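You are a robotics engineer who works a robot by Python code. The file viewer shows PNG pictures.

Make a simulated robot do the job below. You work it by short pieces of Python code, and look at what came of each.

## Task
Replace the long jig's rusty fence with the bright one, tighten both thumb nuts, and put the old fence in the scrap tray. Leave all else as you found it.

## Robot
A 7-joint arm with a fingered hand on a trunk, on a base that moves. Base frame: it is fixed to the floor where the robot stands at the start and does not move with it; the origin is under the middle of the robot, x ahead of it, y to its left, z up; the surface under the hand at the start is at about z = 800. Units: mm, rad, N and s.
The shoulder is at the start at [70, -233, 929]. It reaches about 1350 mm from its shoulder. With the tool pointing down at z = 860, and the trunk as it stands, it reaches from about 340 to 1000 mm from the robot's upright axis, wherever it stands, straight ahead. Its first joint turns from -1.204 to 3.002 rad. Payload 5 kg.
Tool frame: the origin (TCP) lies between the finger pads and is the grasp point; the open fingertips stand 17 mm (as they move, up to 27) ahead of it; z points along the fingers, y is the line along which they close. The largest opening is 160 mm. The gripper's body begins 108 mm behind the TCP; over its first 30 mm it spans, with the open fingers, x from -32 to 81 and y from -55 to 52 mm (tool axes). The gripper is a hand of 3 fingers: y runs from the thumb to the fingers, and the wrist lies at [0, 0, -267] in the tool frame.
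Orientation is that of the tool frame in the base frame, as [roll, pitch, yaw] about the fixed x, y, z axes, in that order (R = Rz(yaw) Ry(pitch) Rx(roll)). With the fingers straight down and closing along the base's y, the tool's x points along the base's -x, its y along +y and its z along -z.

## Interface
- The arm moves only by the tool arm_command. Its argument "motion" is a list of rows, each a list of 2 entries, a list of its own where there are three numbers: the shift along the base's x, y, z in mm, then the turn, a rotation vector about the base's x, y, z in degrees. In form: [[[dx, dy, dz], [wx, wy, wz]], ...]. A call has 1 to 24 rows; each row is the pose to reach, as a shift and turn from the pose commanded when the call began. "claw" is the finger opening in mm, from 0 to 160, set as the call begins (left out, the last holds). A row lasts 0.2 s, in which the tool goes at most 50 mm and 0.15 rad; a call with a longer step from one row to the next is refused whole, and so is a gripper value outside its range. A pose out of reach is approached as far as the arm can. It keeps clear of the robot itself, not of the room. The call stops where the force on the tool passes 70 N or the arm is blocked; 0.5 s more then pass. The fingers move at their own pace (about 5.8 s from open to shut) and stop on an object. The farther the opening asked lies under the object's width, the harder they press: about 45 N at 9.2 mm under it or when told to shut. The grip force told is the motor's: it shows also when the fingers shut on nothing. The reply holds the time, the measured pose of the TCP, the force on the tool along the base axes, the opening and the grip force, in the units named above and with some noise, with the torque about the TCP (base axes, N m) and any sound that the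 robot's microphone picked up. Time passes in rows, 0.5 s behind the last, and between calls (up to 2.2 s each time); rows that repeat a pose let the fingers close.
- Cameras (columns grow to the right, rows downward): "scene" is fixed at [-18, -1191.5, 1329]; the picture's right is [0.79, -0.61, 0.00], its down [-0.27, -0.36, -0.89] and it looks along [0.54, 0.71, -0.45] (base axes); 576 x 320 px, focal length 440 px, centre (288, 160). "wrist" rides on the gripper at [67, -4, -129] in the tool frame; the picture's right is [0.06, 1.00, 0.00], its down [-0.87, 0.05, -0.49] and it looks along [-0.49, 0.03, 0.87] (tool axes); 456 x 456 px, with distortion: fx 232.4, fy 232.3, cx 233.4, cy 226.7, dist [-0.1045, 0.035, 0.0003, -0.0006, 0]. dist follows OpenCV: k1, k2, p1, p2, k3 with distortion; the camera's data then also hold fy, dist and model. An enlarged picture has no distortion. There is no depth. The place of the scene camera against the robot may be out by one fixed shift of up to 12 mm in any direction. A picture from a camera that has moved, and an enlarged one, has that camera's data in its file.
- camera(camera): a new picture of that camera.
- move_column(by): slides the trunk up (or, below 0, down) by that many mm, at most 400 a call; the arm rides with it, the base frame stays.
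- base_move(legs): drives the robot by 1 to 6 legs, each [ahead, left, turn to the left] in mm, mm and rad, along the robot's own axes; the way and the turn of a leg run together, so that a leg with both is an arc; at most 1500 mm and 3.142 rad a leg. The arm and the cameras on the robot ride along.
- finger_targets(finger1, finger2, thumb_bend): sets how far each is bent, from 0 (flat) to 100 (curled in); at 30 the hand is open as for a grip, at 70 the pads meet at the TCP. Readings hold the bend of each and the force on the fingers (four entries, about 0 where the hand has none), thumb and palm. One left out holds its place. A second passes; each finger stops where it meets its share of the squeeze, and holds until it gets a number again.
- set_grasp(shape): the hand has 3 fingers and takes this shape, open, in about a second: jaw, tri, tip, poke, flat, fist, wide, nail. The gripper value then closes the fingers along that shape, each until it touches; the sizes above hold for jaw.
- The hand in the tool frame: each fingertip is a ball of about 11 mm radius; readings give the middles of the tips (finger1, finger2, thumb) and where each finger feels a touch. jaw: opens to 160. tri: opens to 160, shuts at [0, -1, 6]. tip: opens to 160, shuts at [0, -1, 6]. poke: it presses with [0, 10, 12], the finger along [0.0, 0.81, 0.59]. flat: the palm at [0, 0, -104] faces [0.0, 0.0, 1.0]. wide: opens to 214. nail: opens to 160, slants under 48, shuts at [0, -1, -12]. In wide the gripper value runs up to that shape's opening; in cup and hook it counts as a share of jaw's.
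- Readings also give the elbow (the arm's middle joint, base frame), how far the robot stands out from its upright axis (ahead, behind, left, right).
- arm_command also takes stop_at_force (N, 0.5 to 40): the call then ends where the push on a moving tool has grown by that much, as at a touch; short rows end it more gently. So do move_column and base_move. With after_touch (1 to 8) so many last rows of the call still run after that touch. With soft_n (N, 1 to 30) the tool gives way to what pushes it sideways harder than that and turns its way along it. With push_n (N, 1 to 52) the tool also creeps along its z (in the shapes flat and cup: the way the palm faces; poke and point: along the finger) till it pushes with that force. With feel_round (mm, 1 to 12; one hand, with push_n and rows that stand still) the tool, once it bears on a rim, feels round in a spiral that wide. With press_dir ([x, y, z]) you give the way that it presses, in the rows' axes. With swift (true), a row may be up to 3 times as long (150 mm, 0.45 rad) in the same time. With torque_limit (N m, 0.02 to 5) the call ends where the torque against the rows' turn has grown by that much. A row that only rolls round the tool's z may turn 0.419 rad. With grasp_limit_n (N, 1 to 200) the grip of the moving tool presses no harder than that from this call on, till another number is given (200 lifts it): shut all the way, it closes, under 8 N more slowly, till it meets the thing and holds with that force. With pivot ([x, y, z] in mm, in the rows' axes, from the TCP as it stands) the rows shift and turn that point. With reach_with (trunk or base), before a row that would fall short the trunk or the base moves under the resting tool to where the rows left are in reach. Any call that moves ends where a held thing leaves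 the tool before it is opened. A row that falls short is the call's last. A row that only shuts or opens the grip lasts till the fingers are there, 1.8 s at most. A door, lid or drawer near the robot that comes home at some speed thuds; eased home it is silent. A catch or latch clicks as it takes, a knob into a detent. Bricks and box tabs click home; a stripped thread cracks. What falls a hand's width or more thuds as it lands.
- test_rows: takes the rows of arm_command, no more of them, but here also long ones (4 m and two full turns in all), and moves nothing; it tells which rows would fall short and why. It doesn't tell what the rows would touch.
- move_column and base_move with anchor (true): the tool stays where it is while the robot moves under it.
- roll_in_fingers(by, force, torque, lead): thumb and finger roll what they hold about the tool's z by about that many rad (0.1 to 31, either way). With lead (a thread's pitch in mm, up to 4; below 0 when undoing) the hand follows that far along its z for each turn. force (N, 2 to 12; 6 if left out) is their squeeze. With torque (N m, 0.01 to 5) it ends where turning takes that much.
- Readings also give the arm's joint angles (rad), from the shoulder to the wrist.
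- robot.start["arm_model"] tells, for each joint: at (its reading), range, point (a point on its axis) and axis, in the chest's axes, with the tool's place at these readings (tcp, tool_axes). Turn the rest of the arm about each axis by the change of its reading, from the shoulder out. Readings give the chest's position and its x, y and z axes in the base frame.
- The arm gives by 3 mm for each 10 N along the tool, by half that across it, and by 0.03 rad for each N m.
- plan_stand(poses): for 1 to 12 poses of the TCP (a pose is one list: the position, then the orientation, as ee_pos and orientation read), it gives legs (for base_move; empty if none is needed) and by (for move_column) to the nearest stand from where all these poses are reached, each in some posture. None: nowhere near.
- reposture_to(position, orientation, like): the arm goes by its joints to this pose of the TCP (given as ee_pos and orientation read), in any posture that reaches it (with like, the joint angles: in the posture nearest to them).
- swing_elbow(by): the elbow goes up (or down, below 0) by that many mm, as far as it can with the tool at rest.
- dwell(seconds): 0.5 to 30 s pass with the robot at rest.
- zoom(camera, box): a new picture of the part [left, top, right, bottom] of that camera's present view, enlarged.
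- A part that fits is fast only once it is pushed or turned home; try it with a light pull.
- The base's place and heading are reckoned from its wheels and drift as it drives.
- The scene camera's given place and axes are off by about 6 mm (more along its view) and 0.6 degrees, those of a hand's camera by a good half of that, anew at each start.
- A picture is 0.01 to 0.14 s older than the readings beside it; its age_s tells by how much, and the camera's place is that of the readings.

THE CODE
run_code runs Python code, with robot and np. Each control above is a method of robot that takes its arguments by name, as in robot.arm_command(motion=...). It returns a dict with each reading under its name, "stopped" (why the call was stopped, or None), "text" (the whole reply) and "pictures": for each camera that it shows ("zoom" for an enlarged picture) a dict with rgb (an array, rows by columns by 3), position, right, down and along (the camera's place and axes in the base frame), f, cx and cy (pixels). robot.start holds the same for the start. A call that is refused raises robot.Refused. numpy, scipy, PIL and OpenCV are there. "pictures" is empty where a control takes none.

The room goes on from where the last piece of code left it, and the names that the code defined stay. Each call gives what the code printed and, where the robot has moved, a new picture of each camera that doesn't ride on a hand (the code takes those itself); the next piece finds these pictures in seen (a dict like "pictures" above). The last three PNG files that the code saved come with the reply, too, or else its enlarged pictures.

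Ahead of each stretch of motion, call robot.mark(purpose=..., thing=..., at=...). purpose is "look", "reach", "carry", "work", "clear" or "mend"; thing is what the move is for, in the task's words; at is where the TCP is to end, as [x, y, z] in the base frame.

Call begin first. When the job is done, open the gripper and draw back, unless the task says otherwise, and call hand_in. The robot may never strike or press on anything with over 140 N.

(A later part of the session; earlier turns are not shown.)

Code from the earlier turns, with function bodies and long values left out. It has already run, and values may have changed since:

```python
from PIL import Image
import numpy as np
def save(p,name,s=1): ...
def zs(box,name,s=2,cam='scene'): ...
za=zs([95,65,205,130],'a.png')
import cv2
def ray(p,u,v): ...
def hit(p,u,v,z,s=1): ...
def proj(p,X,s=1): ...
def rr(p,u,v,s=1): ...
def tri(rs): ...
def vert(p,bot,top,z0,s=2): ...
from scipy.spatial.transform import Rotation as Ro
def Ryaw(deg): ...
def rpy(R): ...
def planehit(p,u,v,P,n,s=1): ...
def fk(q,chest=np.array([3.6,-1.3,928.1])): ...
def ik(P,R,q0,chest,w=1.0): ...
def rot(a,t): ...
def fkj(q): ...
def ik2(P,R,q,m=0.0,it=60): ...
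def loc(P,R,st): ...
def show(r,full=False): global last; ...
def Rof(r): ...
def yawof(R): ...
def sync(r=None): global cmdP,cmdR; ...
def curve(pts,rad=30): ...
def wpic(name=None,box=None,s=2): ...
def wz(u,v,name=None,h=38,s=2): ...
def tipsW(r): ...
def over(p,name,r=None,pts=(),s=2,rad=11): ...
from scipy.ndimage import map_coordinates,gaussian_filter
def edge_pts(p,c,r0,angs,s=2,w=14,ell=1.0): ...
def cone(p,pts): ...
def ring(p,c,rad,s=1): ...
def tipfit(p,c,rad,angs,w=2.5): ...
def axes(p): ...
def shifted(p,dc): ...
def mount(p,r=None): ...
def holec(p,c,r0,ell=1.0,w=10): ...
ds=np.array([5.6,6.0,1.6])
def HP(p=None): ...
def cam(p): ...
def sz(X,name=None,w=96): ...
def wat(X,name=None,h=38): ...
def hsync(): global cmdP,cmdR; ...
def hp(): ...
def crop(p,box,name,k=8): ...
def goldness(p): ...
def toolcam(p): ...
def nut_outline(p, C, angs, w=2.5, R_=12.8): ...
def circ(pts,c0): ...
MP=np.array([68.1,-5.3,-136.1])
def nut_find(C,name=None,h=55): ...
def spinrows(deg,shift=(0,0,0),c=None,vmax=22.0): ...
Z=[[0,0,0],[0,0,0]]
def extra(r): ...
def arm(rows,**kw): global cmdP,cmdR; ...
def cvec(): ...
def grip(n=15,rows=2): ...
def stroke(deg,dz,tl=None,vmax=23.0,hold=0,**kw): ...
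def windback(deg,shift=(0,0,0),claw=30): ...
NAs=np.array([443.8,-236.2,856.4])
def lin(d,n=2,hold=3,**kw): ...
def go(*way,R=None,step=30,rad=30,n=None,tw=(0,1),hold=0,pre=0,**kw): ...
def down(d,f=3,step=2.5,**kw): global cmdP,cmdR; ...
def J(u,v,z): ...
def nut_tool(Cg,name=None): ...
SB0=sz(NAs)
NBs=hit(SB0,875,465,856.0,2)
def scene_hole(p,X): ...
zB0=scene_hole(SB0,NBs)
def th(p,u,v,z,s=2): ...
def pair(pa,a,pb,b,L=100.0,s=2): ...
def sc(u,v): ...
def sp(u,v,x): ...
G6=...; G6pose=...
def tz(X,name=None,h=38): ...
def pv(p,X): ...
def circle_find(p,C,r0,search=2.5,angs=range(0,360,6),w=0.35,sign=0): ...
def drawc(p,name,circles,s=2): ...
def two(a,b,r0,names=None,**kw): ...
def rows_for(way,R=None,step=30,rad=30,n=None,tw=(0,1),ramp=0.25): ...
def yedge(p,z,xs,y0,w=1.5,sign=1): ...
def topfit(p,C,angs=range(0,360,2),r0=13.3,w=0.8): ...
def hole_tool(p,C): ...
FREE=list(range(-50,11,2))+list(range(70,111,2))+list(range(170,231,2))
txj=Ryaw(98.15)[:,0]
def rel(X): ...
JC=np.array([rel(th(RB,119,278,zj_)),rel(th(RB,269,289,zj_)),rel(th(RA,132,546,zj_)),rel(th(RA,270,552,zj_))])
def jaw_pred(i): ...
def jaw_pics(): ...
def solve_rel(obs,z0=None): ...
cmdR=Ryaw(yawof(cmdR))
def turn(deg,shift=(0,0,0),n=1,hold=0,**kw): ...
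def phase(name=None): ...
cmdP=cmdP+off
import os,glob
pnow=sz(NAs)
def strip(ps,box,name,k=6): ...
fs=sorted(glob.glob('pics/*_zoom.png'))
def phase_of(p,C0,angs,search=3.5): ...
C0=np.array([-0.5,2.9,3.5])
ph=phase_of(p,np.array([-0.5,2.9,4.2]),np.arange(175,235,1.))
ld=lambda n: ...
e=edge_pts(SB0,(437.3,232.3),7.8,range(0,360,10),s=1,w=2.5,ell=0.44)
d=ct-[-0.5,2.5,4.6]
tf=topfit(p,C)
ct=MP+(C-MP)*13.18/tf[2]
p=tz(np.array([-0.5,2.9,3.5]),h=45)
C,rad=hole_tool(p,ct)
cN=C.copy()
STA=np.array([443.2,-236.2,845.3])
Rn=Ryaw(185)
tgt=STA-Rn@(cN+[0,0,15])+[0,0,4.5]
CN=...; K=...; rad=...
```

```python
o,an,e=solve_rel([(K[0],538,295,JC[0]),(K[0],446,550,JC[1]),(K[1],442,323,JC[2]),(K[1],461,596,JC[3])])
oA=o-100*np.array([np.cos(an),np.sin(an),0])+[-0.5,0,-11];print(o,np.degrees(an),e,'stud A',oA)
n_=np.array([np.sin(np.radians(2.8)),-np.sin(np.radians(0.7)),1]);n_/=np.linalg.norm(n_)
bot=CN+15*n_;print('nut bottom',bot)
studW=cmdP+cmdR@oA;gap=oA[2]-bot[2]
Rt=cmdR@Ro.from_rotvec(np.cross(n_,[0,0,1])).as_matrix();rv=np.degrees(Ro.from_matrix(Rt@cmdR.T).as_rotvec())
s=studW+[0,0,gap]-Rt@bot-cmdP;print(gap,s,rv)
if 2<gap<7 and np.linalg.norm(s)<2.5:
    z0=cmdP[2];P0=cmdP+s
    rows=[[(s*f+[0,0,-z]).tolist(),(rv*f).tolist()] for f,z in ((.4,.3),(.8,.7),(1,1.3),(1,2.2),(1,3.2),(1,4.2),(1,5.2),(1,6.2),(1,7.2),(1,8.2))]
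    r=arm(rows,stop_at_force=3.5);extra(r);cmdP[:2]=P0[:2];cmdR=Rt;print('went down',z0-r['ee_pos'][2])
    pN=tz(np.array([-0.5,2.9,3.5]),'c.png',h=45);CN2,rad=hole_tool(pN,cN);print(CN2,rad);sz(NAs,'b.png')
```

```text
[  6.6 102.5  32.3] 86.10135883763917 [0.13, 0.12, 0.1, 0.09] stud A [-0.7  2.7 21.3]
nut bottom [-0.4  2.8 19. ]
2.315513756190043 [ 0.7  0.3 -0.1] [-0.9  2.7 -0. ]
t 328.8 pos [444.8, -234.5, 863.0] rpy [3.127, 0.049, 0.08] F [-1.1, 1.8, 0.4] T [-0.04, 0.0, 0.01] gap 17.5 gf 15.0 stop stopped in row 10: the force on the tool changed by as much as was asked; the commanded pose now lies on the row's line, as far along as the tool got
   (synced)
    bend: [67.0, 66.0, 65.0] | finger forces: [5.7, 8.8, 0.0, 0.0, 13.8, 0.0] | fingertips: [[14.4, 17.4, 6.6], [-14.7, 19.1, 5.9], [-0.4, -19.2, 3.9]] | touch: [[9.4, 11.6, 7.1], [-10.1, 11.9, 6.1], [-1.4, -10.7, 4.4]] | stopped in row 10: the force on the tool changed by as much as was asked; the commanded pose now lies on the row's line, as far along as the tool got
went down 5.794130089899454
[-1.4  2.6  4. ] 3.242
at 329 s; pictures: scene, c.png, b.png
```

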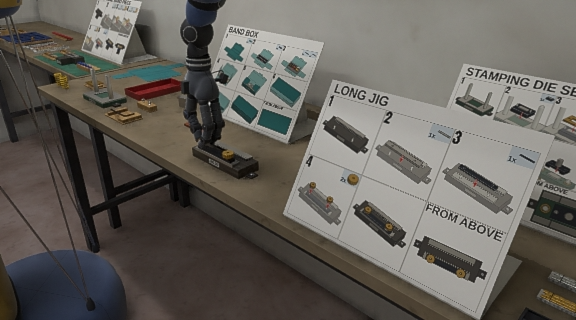

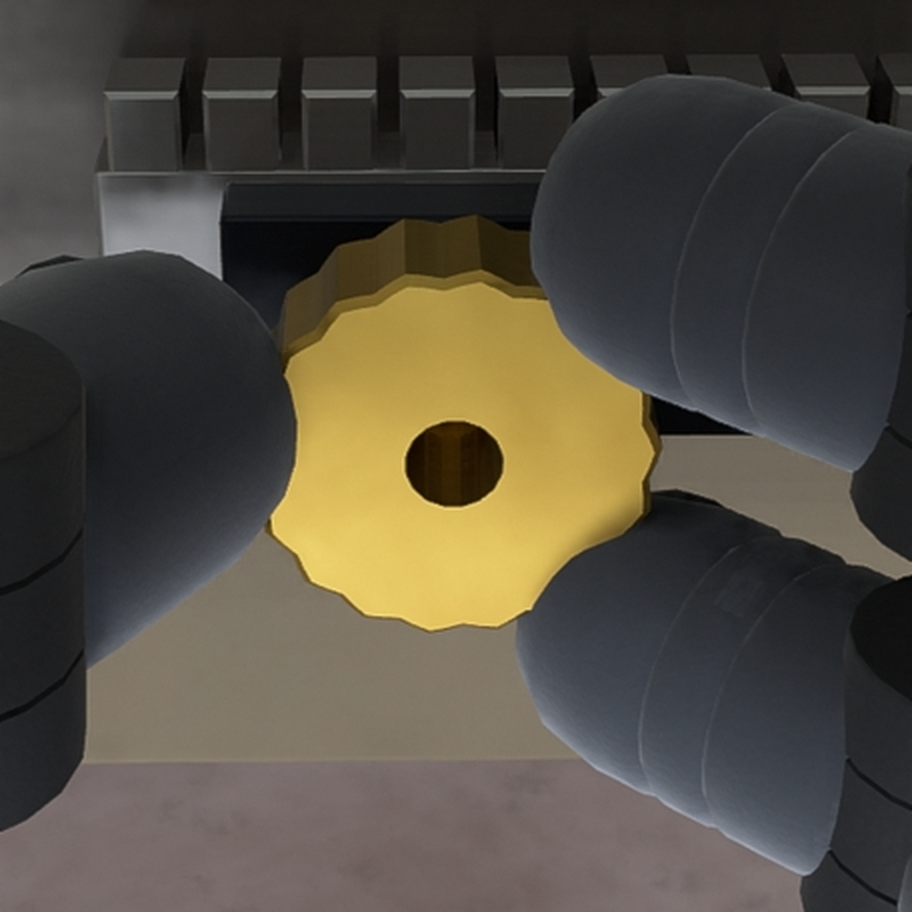

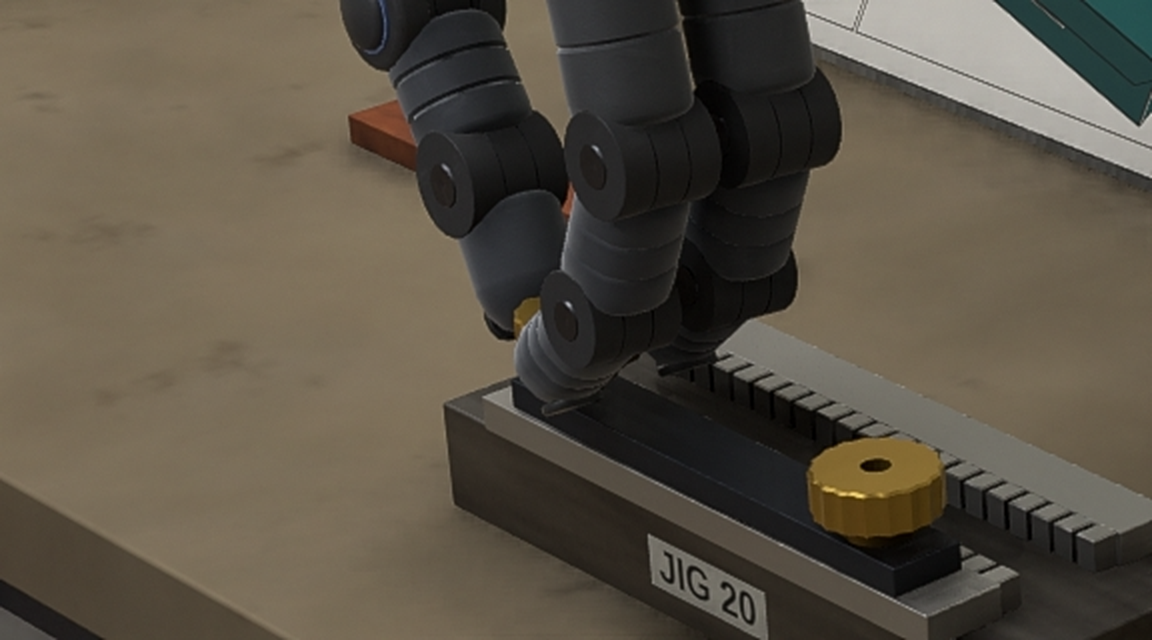

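```python
robot.mark(purpose='work',thing='left thumb nut: screw on and tighten',at=(cmdP+[0,0,-3.5]).tolist())
cT=np.array([-1.0,2.7,5.5]);piv=cmdP+cmdR@cT+[-0.15,0.2,0]
tilt=Ro.from_matrix(Ryaw(185).T@cmdR).as_rotvec()
angs=list(np.cumsum([4]+[7.8]*11+[14]+[21.5]*9+[12.7]));rows=[]
for k,a_ in enumerate(angs):
    g=1-np.clip((k-7)/4,0,1);R=Ryaw(185-a_)@Ro.from_rotvec(tilt*g).as_matrix()
    c=cT+np.array([0.4,-0.1,0])*(1-g)
    P=piv+[0,0,-0.5-a_/360]-R@c
    rows.append([(P-cmdP).tolist(),np.degrees(Ro.from_matrix(R@cmdR.T).as_rotvec()).tolist()])
print(len(rows),angs[-1])
r=arm(rows[:12],torque_limit=0.15);extra(r)
CT=np.array([-0.6,2.6,0])
if r['stopped'] is None:
    r=stroke(-(310-angs[11]),-(310-angs[11])/360,tl=0.15,vmax=20,hold=2)
h=scene_hole(sz(NAs,'b.png'),NAs+[0,0,3.2])-856.39;print('height',h,yawof(cmdR))
pN=tz(np.array([-0.5,2.9,3.5]),'c.png',h=45)
```

```text
23 309.99999999999994
t 331.8 pos [445.5, -238.0, 863.5] rpy [3.136, 0.001, -1.491] F [2.3, -0.9, 0.7] T [0.02, 0.04, 0.04] gap 17.5 gf 15.0 stop None
    bend: [67.0, 66.0, 65.0] | finger forces: [6.6, 8.5, 0.0, 0.1, 15.1, 0.0] | fingertips: [[14.4, 17.4, 6.6], [-14.9, 17.7, 6.6], [-0.4, -19.2, 3.9]] | touch: [[8.8, 11.9, 5.9], [-9.9, 11.7, 6.2], [-1.1, -10.8, 3.7]]
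t 334.8 pos [441.3, -234.0, 863.1] rpy [3.138, -0.003, 0.95] F [0.4, 3.1, 1.9] T [0.02, -0.02, 0.05] gap 17.4 gf 15.2 stop None
    mean force: [-0.22, 2.14, 1.8] | bend: [67.0, 66.0, 65.0] | finger forces: [6.7, 8.9, 0.1, 0.0, 14.0, 0.1] | fingertips: [[14.4, 17.4, 6.6], [-14.9, 17.7, 6.6], [-0.4, -19.2, 3.9]] | touch: [[9.0, 11.5, 5.9], [-10.1, 11.6, 6.2], [-0.9, -11.0, 3.4]]
height 3.134610307197704 -124.99999999999993
at 335 s; pictures: scene, b.png, c.png
```

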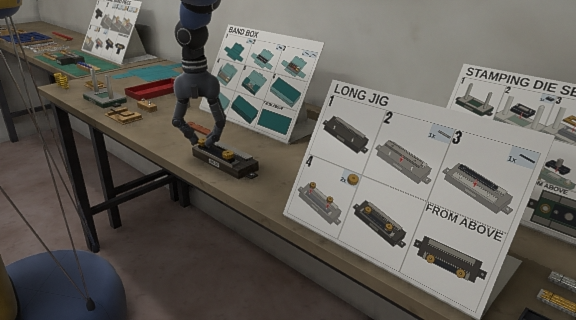

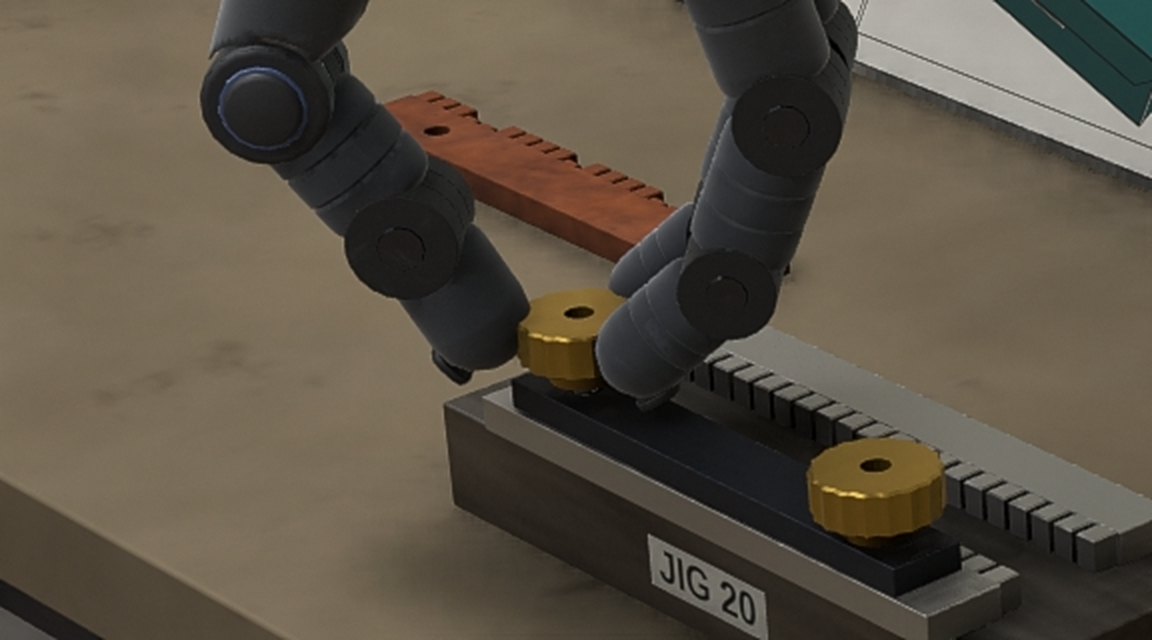

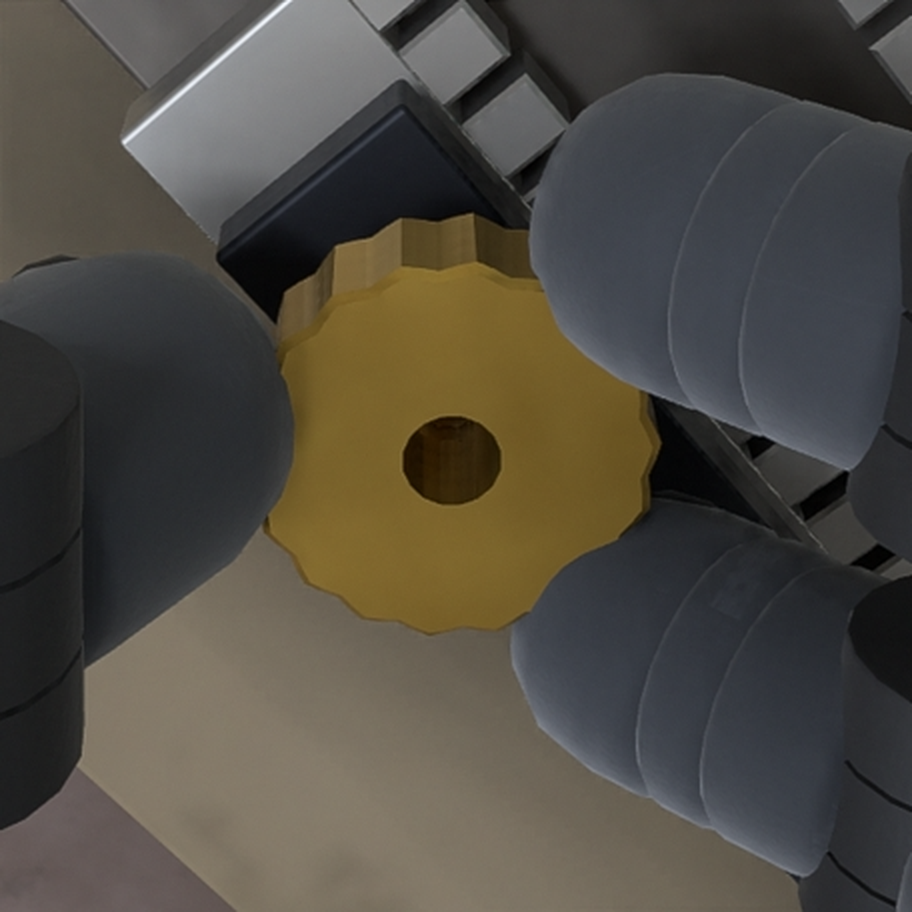

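```python
ok=True;sh=np.array([0,0.4,0.2]);zs_=[]
for k in range(3):
    r=windback(320,sh)
    ct=nut_tool(cmdP+cmdR@np.array([-0.5,2.5,4.2]));zs_.append(ct[2])
    if r['stopped'] or np.linalg.norm(ct[:2]-CT[:2])>2 or not 2.5<ct[2]<5.6: ok=False;break
    e=cmdR@(ct-[-0.6,2.6,4.3]);sh=0.5*e
    grip(15)
    r=stroke(-320,-0.89,tl=0.15)
    h2=scene_hole(sz(NAs,'b.png'),NAs+[0,0,h-0.89])-856.39;print('height',h2)
    if r['stopped'] or not abs(h-h2-0.89)<0.25: ok=False;break
    h=h2
print(ok,h,sh);pN=tz(np.array([-0.5,2.9,3.5]),'c.png',h=45)
```

```text
t 339.6 pos [442.5, -234.5, 862.0] rpy [3.141, 0.001, 0.258] F [0.2, -0.3, 0.8] T [-0.02, -0.01, 0.02] gap 30.3 gf 0.1 stop None
nut [ 442.4 -235.7  859.5] in tool [-0.45, 3.13, 3.73] n 201 sd 0.21
t 341.1 pos [442.5, -234.2, 861.5] rpy [3.141, 0.002, 0.258] F [0.2, -1.0, 0.5] T [-0.06, 0.04, 0.01] gap 18.5 gf 10.7 stop None
    mean force: [-0.01, -0.52, -0.1] | bend: [66.0, 65.0, 65.0] | finger forces: [4.5, 5.5, 0.0, 0.0, 8.5, 0.0] | fingertips: [[15.3, 19.4, 5.7], [-14.2, 20.4, 6.2], [0.3, -20.2, 2.9]] | touch: [[9.6, 12.6, 6.5], [-10.3, 12.8, 6.1], [0.3, -10.1, 4.0]]
t 344.7 pos [441.0, -233.5, 861.6] rpy [-3.141, 0.001, 0.953] F [-1.3, -1.5, -1.1] T [-0.01, 0.0, 0.01] gap 17.6 gf 14.9 stop None
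    bend: [66.0, 66.0, 65.0] | finger forces: [7.3, 7.5, 0.0, 0.1, 12.6, 0.0] | fingertips: [[15.5, 18.1, 6.5], [-15.0, 18.8, 5.7], [0.3, -20.2, 2.9]] | touch: [[9.8, 12.0, 6.1], [-9.8, 14.6, 6.6], [1.8, -9.7, 3.5]]
height 2.270289415042612
t 349.4 pos [443.0, -233.3, 862.0] rpy [-3.14, 0.001, 0.257] F [0.3, 0.0, -0.3] T [0.02, 0.01, -0.03] gap 29.7 gf 0.1 stop None
nut [ 442.7 -236.6  858.6] in tool [-0.86, 3.39, 3.72] n 201 sd 0.21
t 350.7 pos [443.8, -233.2, 860.9] rpy [-3.141, -0.001, 0.257] F [-0.1, 0.6, -0.3] T [0.03, 0.03, -0.01] gap 17.0 gf 10.6 stop None
    mean force: [-0.19, 0.2, 0.34] | bend: [67.0, 66.0, 66.0] | finger forces: [3.7, 4.7, 0.0, 0.0, 9.3, 0.0] | fingertips: [[14.7, 18.5, 5.8], [-15.5, 19.5, 5.8], [-0.1, -19.9, 5.1]] | touch: [[9.2, 11.7, 6.6], [-9.6, 12.7, 5.8], [-1.8, -11.4, 4.5]]
t 354.4 pos [442.3, -234.4, 860.3] rpy [-3.141, -0.003, 0.95] F [-1.7, 1.6, -0.2] T [0.02, -0.02, 0.03] gap 16.9 gf 14.7 stop None
    bend: [67.0, 66.0, 65.0] | finger forces: [7.0, 7.1, 0.0, 0.0, 13.9, 0.1] | fingertips: [[15.9, 17.0, 6.1], [-15.5, 19.5, 5.8], [-0.4, -20.2, 3.9]] | touch: [[9.1, 11.2, 6.9], [-10.4, 11.7, 6.0], [-2.1, -11.2, 3.5]]
height 1.3920127256349133
t 359.1 pos [442.9, -234.0, 860.6] rpy [3.137, 0.003, 0.26] F [-0.8, 0.3, -0.5] T [0.03, -0.01, 0.0] gap 29.6 gf 0.1 stop None
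nut [ 442.  -236.1  857.6] in tool [-0.82, 2.72, 3.39] n 201 sd 0.2
t 360.5 pos [443.0, -234.1, 860.9] rpy [3.137, 0.005, 0.255] F [-0.5, 1.7, -0.1] T [-0.02, 0.02, 0.04] gap 15.2 gf 11.0 stop None
    mean force: [-0.17, 0.5, 0.15] | bend: [66.0, 66.0, 66.0] | finger forces: [4.4, 6.1, 0.0, 0.0, 11.7, 0.1] | fingertips: [[15.5, 18.0, 5.3], [-15.0, 18.6, 6.6], [-1.0, -19.6, 5.4]] | touch: [[9.7, 11.9, 6.1], [-11.0, 11.8, 7.2], [-0.6, -11.0, 5.1]]
t 364.2 pos [441.9, -235.2, 859.1] rpy [-3.139, -0.001, 0.951] F [-1.9, 2.4, -0.2] T [-0.03, 0.02, 0.03] gap 15.1 gf 14.9 stop None
    bend: [67.0, 66.0, 67.0] | finger forces: [6.4, 9.1, 0.1, 0.0, 15.9, 0.1] | fingertips: [[15.5, 18.0, 5.3], [-15.0, 18.6, 6.6], [-0.3, -19.2, 4.4]] | touch: [[8.9, 13.1, 6.5], [-11.2, 12.0, 6.4], [0.2, -10.5, 5.6]]
height 0.4989763282279682
True 0.4989763282279682 [-0.1 -0.1  0.5]
at 364 s; pictures: scene, b.png, c.png
```

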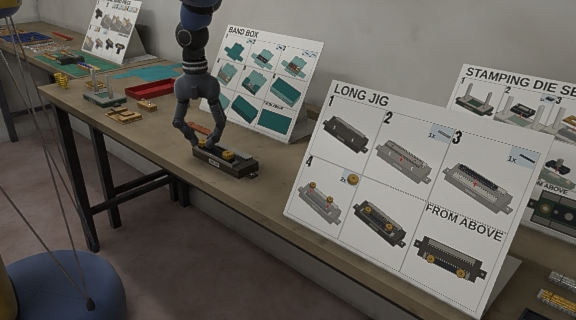

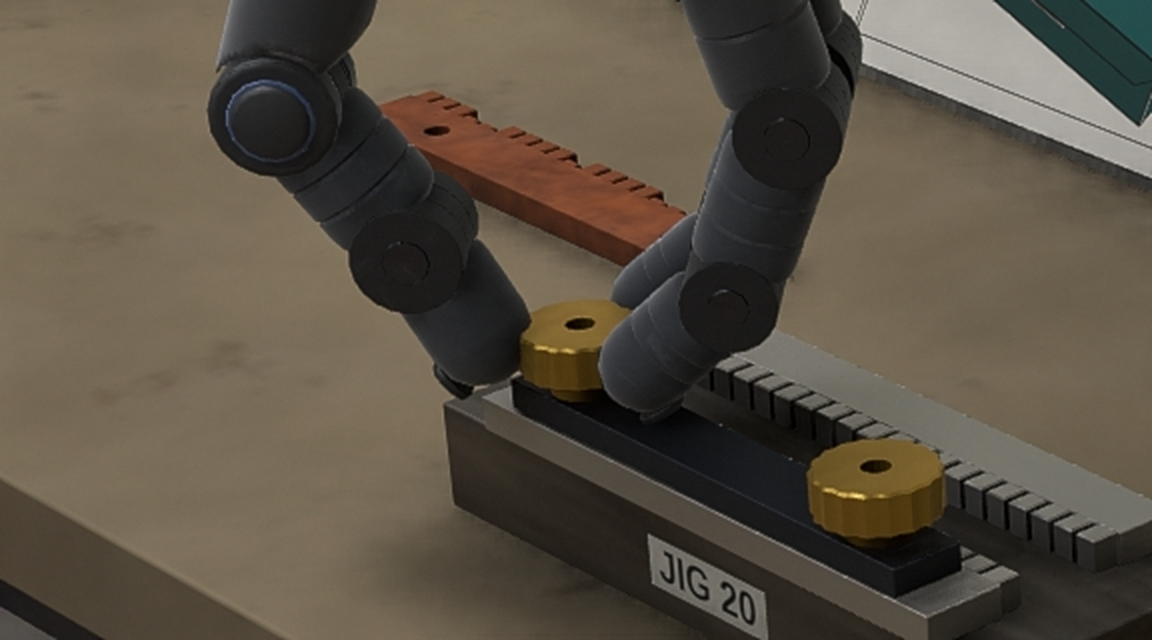

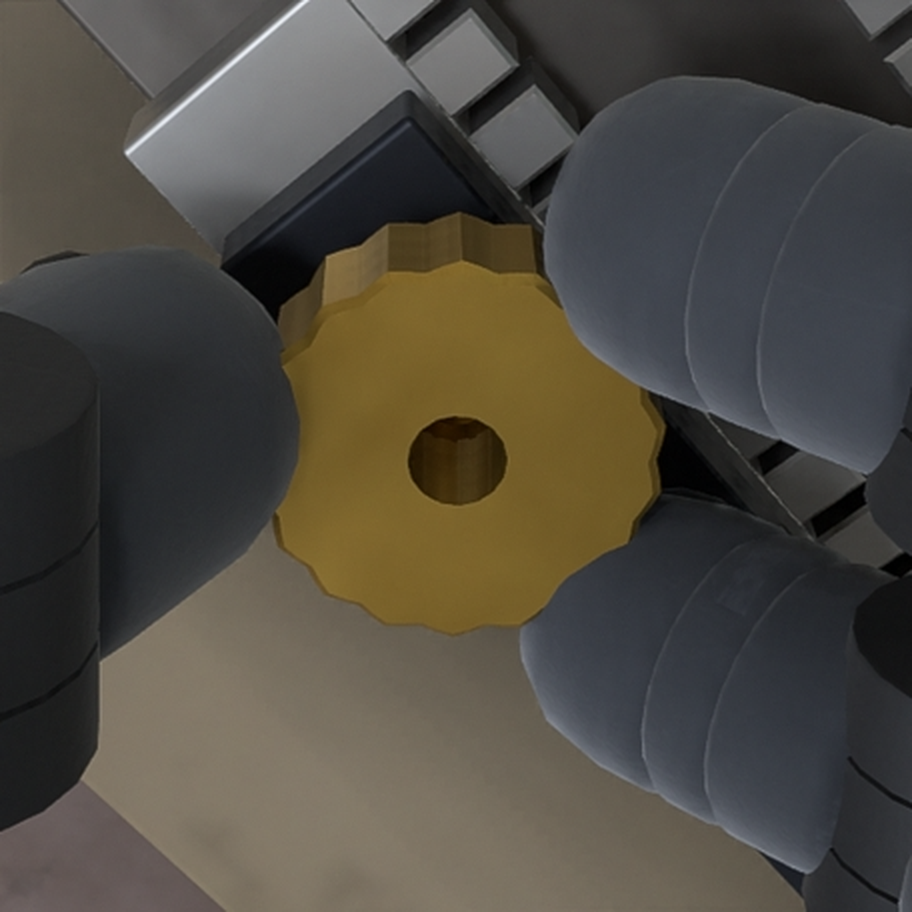

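```python
print('B height now',scene_hole(sz(NAs),NBs)-zB0)
r=windback(320,(-0.2,0.1,0.8))
ct=nut_tool(cmdP+cmdR@np.array([-0.5,2.5,4.2]));print('B height, hand open',scene_hole(sz(NAs),NBs)-zB0)
grip(28,3)
r=stroke(-250,-0.4,tl=0.18,vmax=15,hold=0)
print('phase',phase(),yawof(cmdR));p=sz(NAs,'b.png');print('h',scene_hole(p,NAs)-856.39,scene_hole(p,NBs)-zB0)
if r['stopped'] is None:
    for k in range(8):
        r=turn(-7);ph=phase();print('   yaw',round(yawof(cmdR)),'phase',ph,'world',round((np.degrees(r['orientation'][2])-ph)%20,1),'h',round(scene_hole(sz(NAs),NAs)-856.39,3),r['touch'],[l for l in r['text'].split('\n') if 'sound' in l or 'heard' in l])
        if r['ft_torque'][2]>0.285 or r['stopped']: break
phase('c.png');sz(NAs,'b.png')
```

```text
B height now -0.26356743689404993
t 368.7 pos [443.0, -234.6, 860.2] rpy [3.137, 0.003, 0.261] F [-0.4, -0.5, 0.1] T [0.02, -0.03, 0.0] gap 29.8 gf 0.0 stop None
nut [ 443.2 -236.1  857. ] in tool [-0.41, 2.52, 4.74] n 201 sd 0.21
B height, hand open -0.03282919272965046
t 370.1 pos [442.7, -234.6, 859.8] rpy [3.136, 0.003, 0.255] F [-1.6, -0.6, 0.4] T [-0.01, 0.0, 0.01] gap 15.6 gf 19.7 stop None
    mean force: [-0.36, -0.38, 0.1] | bend: [67.0, 67.0, 66.0] | finger forces: [10.3, 10.0, 0.1, 0.1, 17.5, 0.0] | fingertips: [[15.3, 16.7, 5.4], [-15.5, 17.0, 5.6], [-0.4, -20.6, 5.8]] | touch: [[10.1, 10.7, 6.2], [-9.2, 12.4, 7.0], [1.0, -11.3, 4.3]]
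t 374.1 pos [440.8, -238.3, 858.5] rpy [3.135, 0.001, 2.175] F [0.4, -2.5, 0.8] T [0.01, -0.02, 0.04] gap 15.9 gf 27.9 stop None
    bend: [67.0, 67.0, 66.0] | finger forces: [16.3, 15.0, 0.0, 0.0, 26.7, 0.0] | fingertips: [[15.3, 16.7, 5.4], [-15.5, 17.0, 5.6], [-0.2, -19.7, 4.1]] | touch: [[10.1, 11.5, 5.5], [-9.1, 12.9, 5.5], [1.2, -10.8, 4.2]]
phase -4.2 -54.999999999999964
h nan -0.2836165266663784
t 374.8 pos [440.6, -238.0, 858.6] rpy [3.135, 0.002, 2.054] F [0.1, -3.2, -0.5] T [-0.01, -0.02, 0.1] gap 15.9 gf 28.2 stop None
   yaw -62 phase -4.3 world 2.0 h -0.276 [[9.6, 11.0, 6.2], [-9.3, 12.7, 6.1], [0.9, -10.0, 3.5]] []
t 375.4 pos [440.1, -237.3, 860.3] rpy [3.135, 0.001, 1.932] F [0.0, -2.6, 0.3] T [-0.01, -0.03, 0.1] gap 15.9 gf 28.0 stop None
   yaw -69 phase -5.2 world 15.9 h -0.233 [[10.7, 12.6, 5.8], [-8.8, 12.1, 6.2], [0.9, -10.7, 4.4]] []
t 375.9 pos [439.8, -236.9, 860.3] rpy [3.137, 0.002, 1.809] F [0.4, -3.0, -0.2] T [-0.03, -0.06, 0.11] gap 15.9 gf 27.2 stop None
   yaw -76 phase -6.1 world 9.7 h -0.221 [[10.0, 12.0, 5.8], [-10.3, 12.0, 5.9], [1.5, -11.1, 4.1]] []
t 376.4 pos [439.6, -236.2, 859.0] rpy [3.136, 0.002, 1.69] F [0.5, -2.9, 0.1] T [-0.03, -0.03, 0.15] gap 15.9 gf 27.7 stop None
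   yaw -83 phase -8.2 world 5.0 h -0.247 [[10.0, 12.4, 5.6], [-10.3, 11.5, 5.2], [0.2, -11.6, 4.0]] []
t 377.4 pos [440.8, -237.2, 860.5] rpy [3.135, 0.001, 1.572] F [-1.8, -0.3, 0.2] T [-0.01, -0.01, 0.16] gap 15.8 gf 28.0 stop None
   yaw -90 phase 9.5 world 0.6 h -0.258 [[10.7, 12.7, 5.9], [-10.2, 11.9, 6.0], [-1.4, -10.6, 3.8]] []
t 378.0 pos [441.3, -235.0, 859.7] rpy [3.138, 0.002, 1.45] F [-1.2, 4.2, 0.0] T [-0.03, 0.02, 0.17] gap 15.2 gf 27.9 stop None
   yaw -97 phase 2.7 world 0.4 h -0.262 [[9.5, 11.8, 4.6], [-10.7, 12.6, 7.0], [-0.8, -10.6, 3.9]] []
t 378.6 pos [441.7, -234.6, 859.8] rpy [-3.14, 0.0, 1.325] F [-1.1, 5.0, 0.3] T [-0.01, 0.01, 0.23] gap 15.1 gf 27.9 stop None
   yaw -104 phase -0.5 world 16.4 h -0.268 [[8.4, 10.0, 4.7], [-11.0, 12.3, 6.7], [-1.4, -10.8, 4.3]] []
t 379.2 pos [441.1, -234.3, 859.9] rpy [-3.141, -0.003, 1.209] F [-1.8, 4.8, -0.5] T [-0.01, -0.02, 0.24] gap 15.1 gf 27.6 stop None
   yaw -111 phase -1.9 world 11.2 h -0.285 [[8.6, 10.7, 4.8], [-10.8, 11.6, 7.2], [0.5, -11.4, 3.8]] []
at 379 s; pictures: scene, c.png, b.png
```

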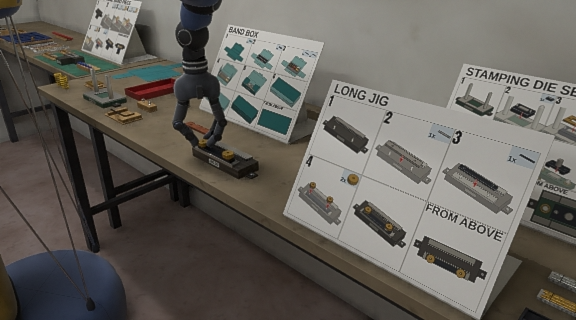

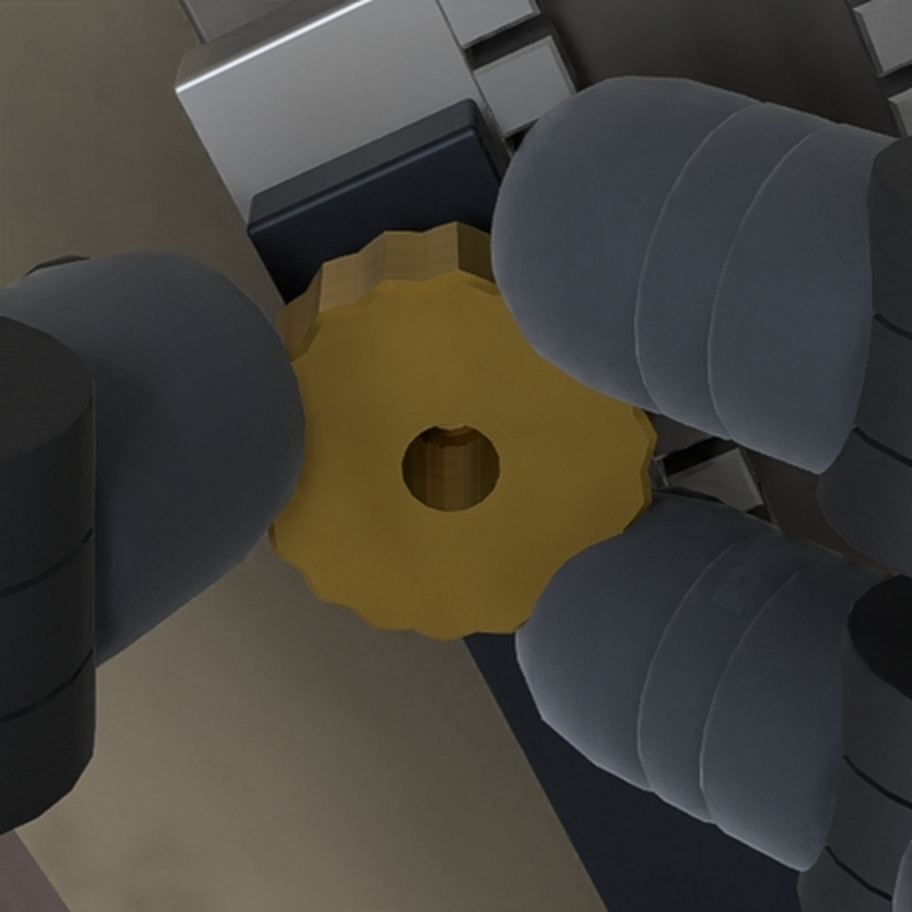

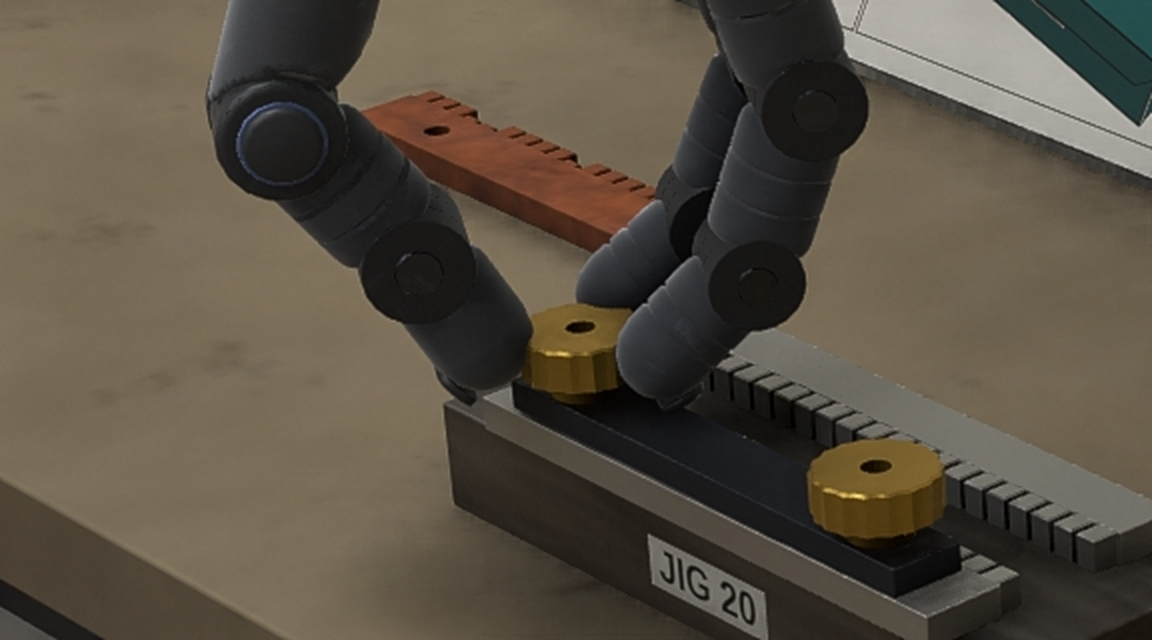

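```python
for k in range(3):
    r=turn(-7,(-0.15,0.3,0));ph=phase();print('   yaw',round(yawof(cmdR)),'phase',ph,'world',round((np.degrees(r['orientation'][2])-ph)%20,1),'h',round(scene_hole(sz(NAs),NAs)-856.39,3));extra(r)
    if r['ft_torque'][2]>0.29 or r['stopped']: break
phase('c.png');sz(NAs,'b.png')
save(G6,'a.png',2)
```

```text
t 379.8 pos [441.4, -233.9, 860.0] rpy [3.14, 0.0, 1.085] F [-0.4, 7.5, -1.0] T [0.01, 0.02, 0.29] gap 15.1 gf 28.0 stop None
   yaw -118 phase -3.8 world 6.0 h -0.285
    bend: [69.0, 66.0, 66.0] | finger forces: [17.9, 15.7, 0.0, 0.0, 26.7, 0.0] | fingertips: [[14.9, 13.6, 4.6], [-15.3, 20.0, 7.3], [-0.2, -19.7, 4.1]] | touch: [[8.3, 10.2, 4.4], [-10.4, 12.7, 6.8], [0.1, -11.3, 5.6]]
t 380.3 pos [442.8, -234.8, 861.1] rpy [-3.14, -0.001, 0.968] F [0.6, 7.7, -0.4] T [0.0, 0.02, 0.37] gap 15.1 gf 28.1 stop None
   yaw -125 phase -5.8 world 1.3 h -0.301
    bend: [69.0, 66.0, 66.0] | finger forces: [18.2, 15.8, 0.0, 0.0, 27.1, 0.0] | fingertips: [[14.9, 13.6, 4.6], [-15.3, 20.0, 7.3], [-0.2, -19.7, 4.1]] | touch: [[9.6, 9.8, 5.3], [-11.7, 12.7, 6.8], [0.0, -10.9, 5.2]]
at 380 s; pictures: scene, c.png, b.png, a.png
```

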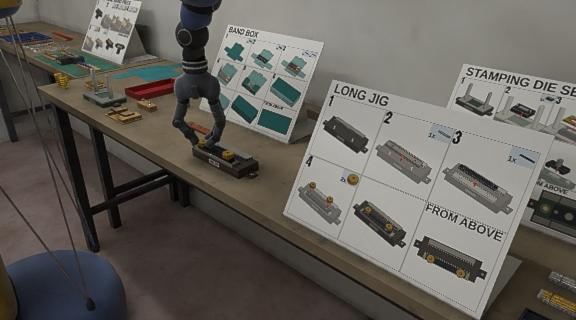

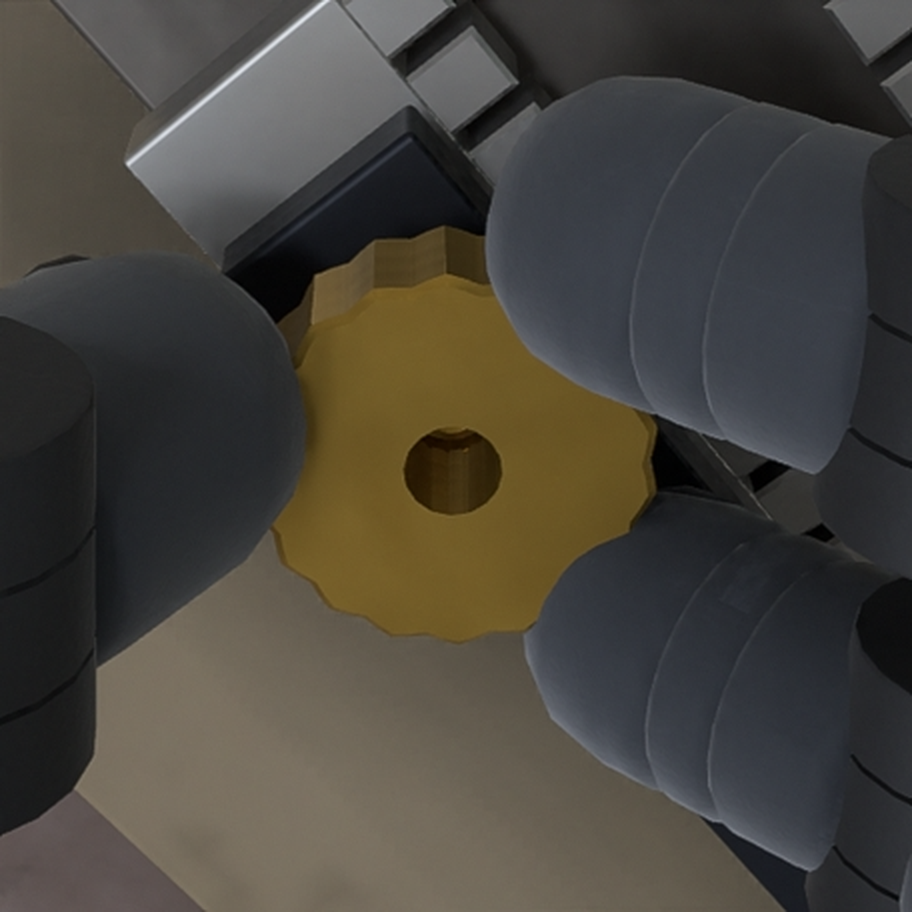

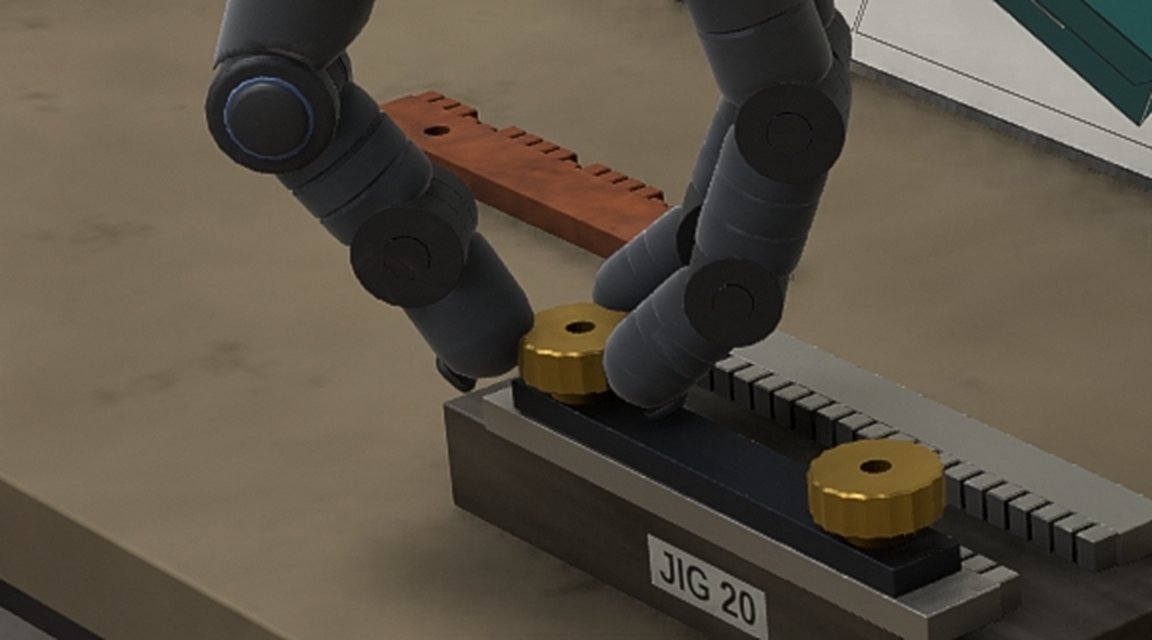

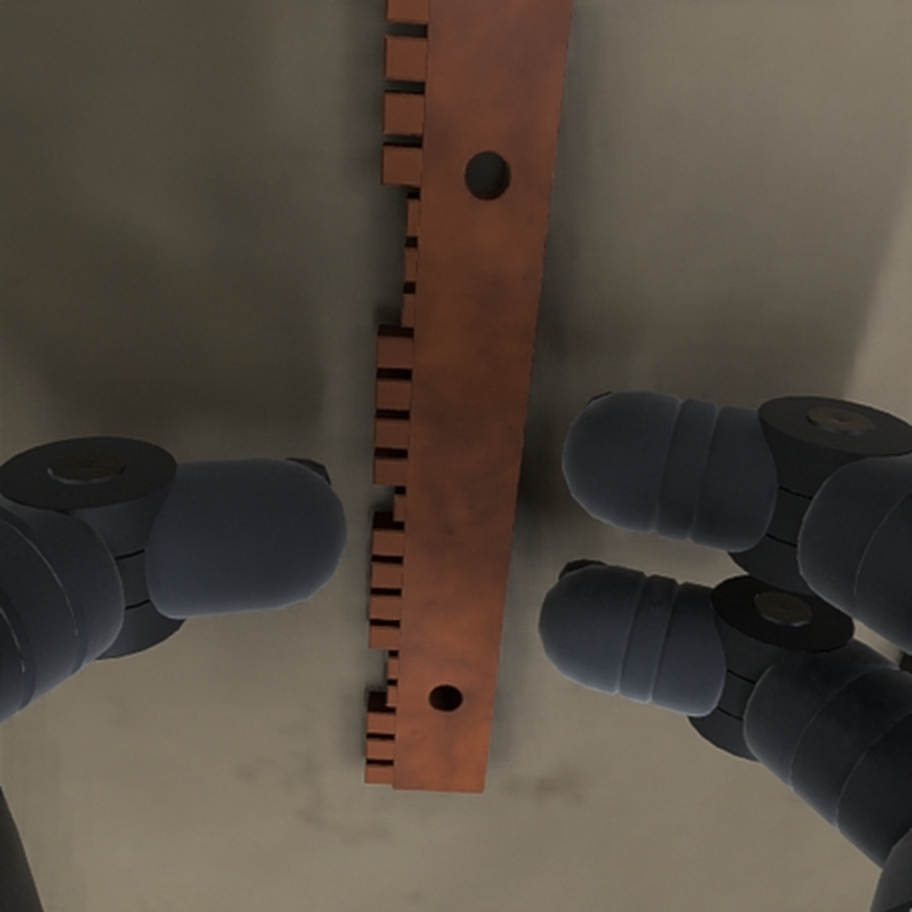

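```python
ZA=shifted(za,ds)
for z in (826,829,832):
    T_=np.array([hit(ZA,*uv,z,2) for uv in ((326,232),(470,295),(933,181),(781,127))]);print(z,T_[:,:2].tolist(),np.linalg.norm(np.diff(np.vstack([T_,T_[:1]]),axis=0),axis=1))
robot.mark(purpose='clear',thing='left thumb nut',at=(cmdP+[0,0,36]).tolist())
r=arm([Z,[[0,0,3],[0,0,1]],[[0,0,10],[0,0,5]],[[0,0,20],[0,0,11]],[[0,0,30],[0,0,16]],[[0,0,36],[0,0,19]]],claw=32)
ct=nut_tool(cmdP+cmdR@np.array([-0.5,2.5,41]));Ac=cmdP+cmdR@ct;print('A in cmd frame',Ac)
p=tz(ct,h=50);ph=phase_of(p,ct,np.arange(100,260,1.));print('released',ph,(np.degrees(r['orientation'][2])-ph[0])%20)
a,b=pair(G6,(445.5,698),G6,(487.5,175));print(a,b)
OM=G6pose[0]+G6pose[1]@((a+b)/2+[1.0,-3.05,0]);ang=np.degrees(np.arctan2(b[1]-a[1],b[0]-a[0]))
Rn=Ryaw(yawof(G6pose[1])-ang-180);tgt=OM-Rn@np.array([0,-1.2,-4.9]);print(tgt,yawof(Rn))
robot.mark(purpose='reach',thing='old (rusty) fence on the bench',at=tgt.tolist())
r=robot.set_grasp(shape='nail');show(r)
r=go([tgt[0],tgt[1],cmdP[2]-5],tgt+[0,0,12],R=Rn,n=22,rad=50,claw=28,tw=(0,0.7))
a,b=two([-49,-4.2,7],[51,-4.2,7],3.45,('b.png','c.png'));wz(236,215,'a.png',h=120)
```

```text
826 [[465.97429016902703, 433.9186863834791], [481.49092144937424, 326.8344999805213], [677.9172260761459, 354.82696255762903], [662.1226139016361, 461.89243383987423]] [108.2 198.4 108.2 198.1]
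829 [[463.07465537417335, 424.07911673432477], [478.4976096893322, 317.64141869734317], [673.738049951079, 345.46488525366567], [658.0387929672742, 451.8839811568116]] [107.5 197.2 107.6 196.9]
832 [[460.1750205793195, 414.2395470851702], [475.50429792929003, 308.44833741416505], [669.5588738260121, 336.10280794970254], [653.9549720329122, 441.875528473749]] [106.9 196.  106.9 195.7]
t 384.1 pos [440.9, -234.8, 896.7] rpy [3.14, -0.003, 1.287] F [-0.1, 0.1, -0.2] T [0.0, -0.02, 0.0] gap 31.2 gf 0.0 stop None
nut [ 442.5 -236.6  857.1] in tool [-1.97, 2.69, 40.99] n 201 sd 0.21
A in cmd frame [ 443.3 -236.   855.2]
released (-7.2, np.float64(0.137)) 0.9396682333369455
[-50.3   2.2  11.7] [49.7  2.3 11.7]
[531.3 -56.8 802.3] -82.04420238256317
t 385.0 pos [440.8, -234.9, 896.7] rpy [3.14, -0.003, 1.287] F [0.2, -0.5, 0.6] T [-0.05, -0.01, 0.01] gap 158.6 gf 0.2 stop None
t 389.9 pos [530.9, -58.0, 814.8] rpy [3.141, -0.001, 1.706] F [0.5, 0.7, -0.2] T [0.01, 0.0, -0.03] gap 29.8 gf 0.0 stop None
   r 3.42 e 0.118   r 3.49 e 0.147
   a [-46.66, -2.23, 3.71] b [53.34, -2.45, 3.71] ang -0.13
at 390 s; pictures: scene, b.png, c.png, a.png
```

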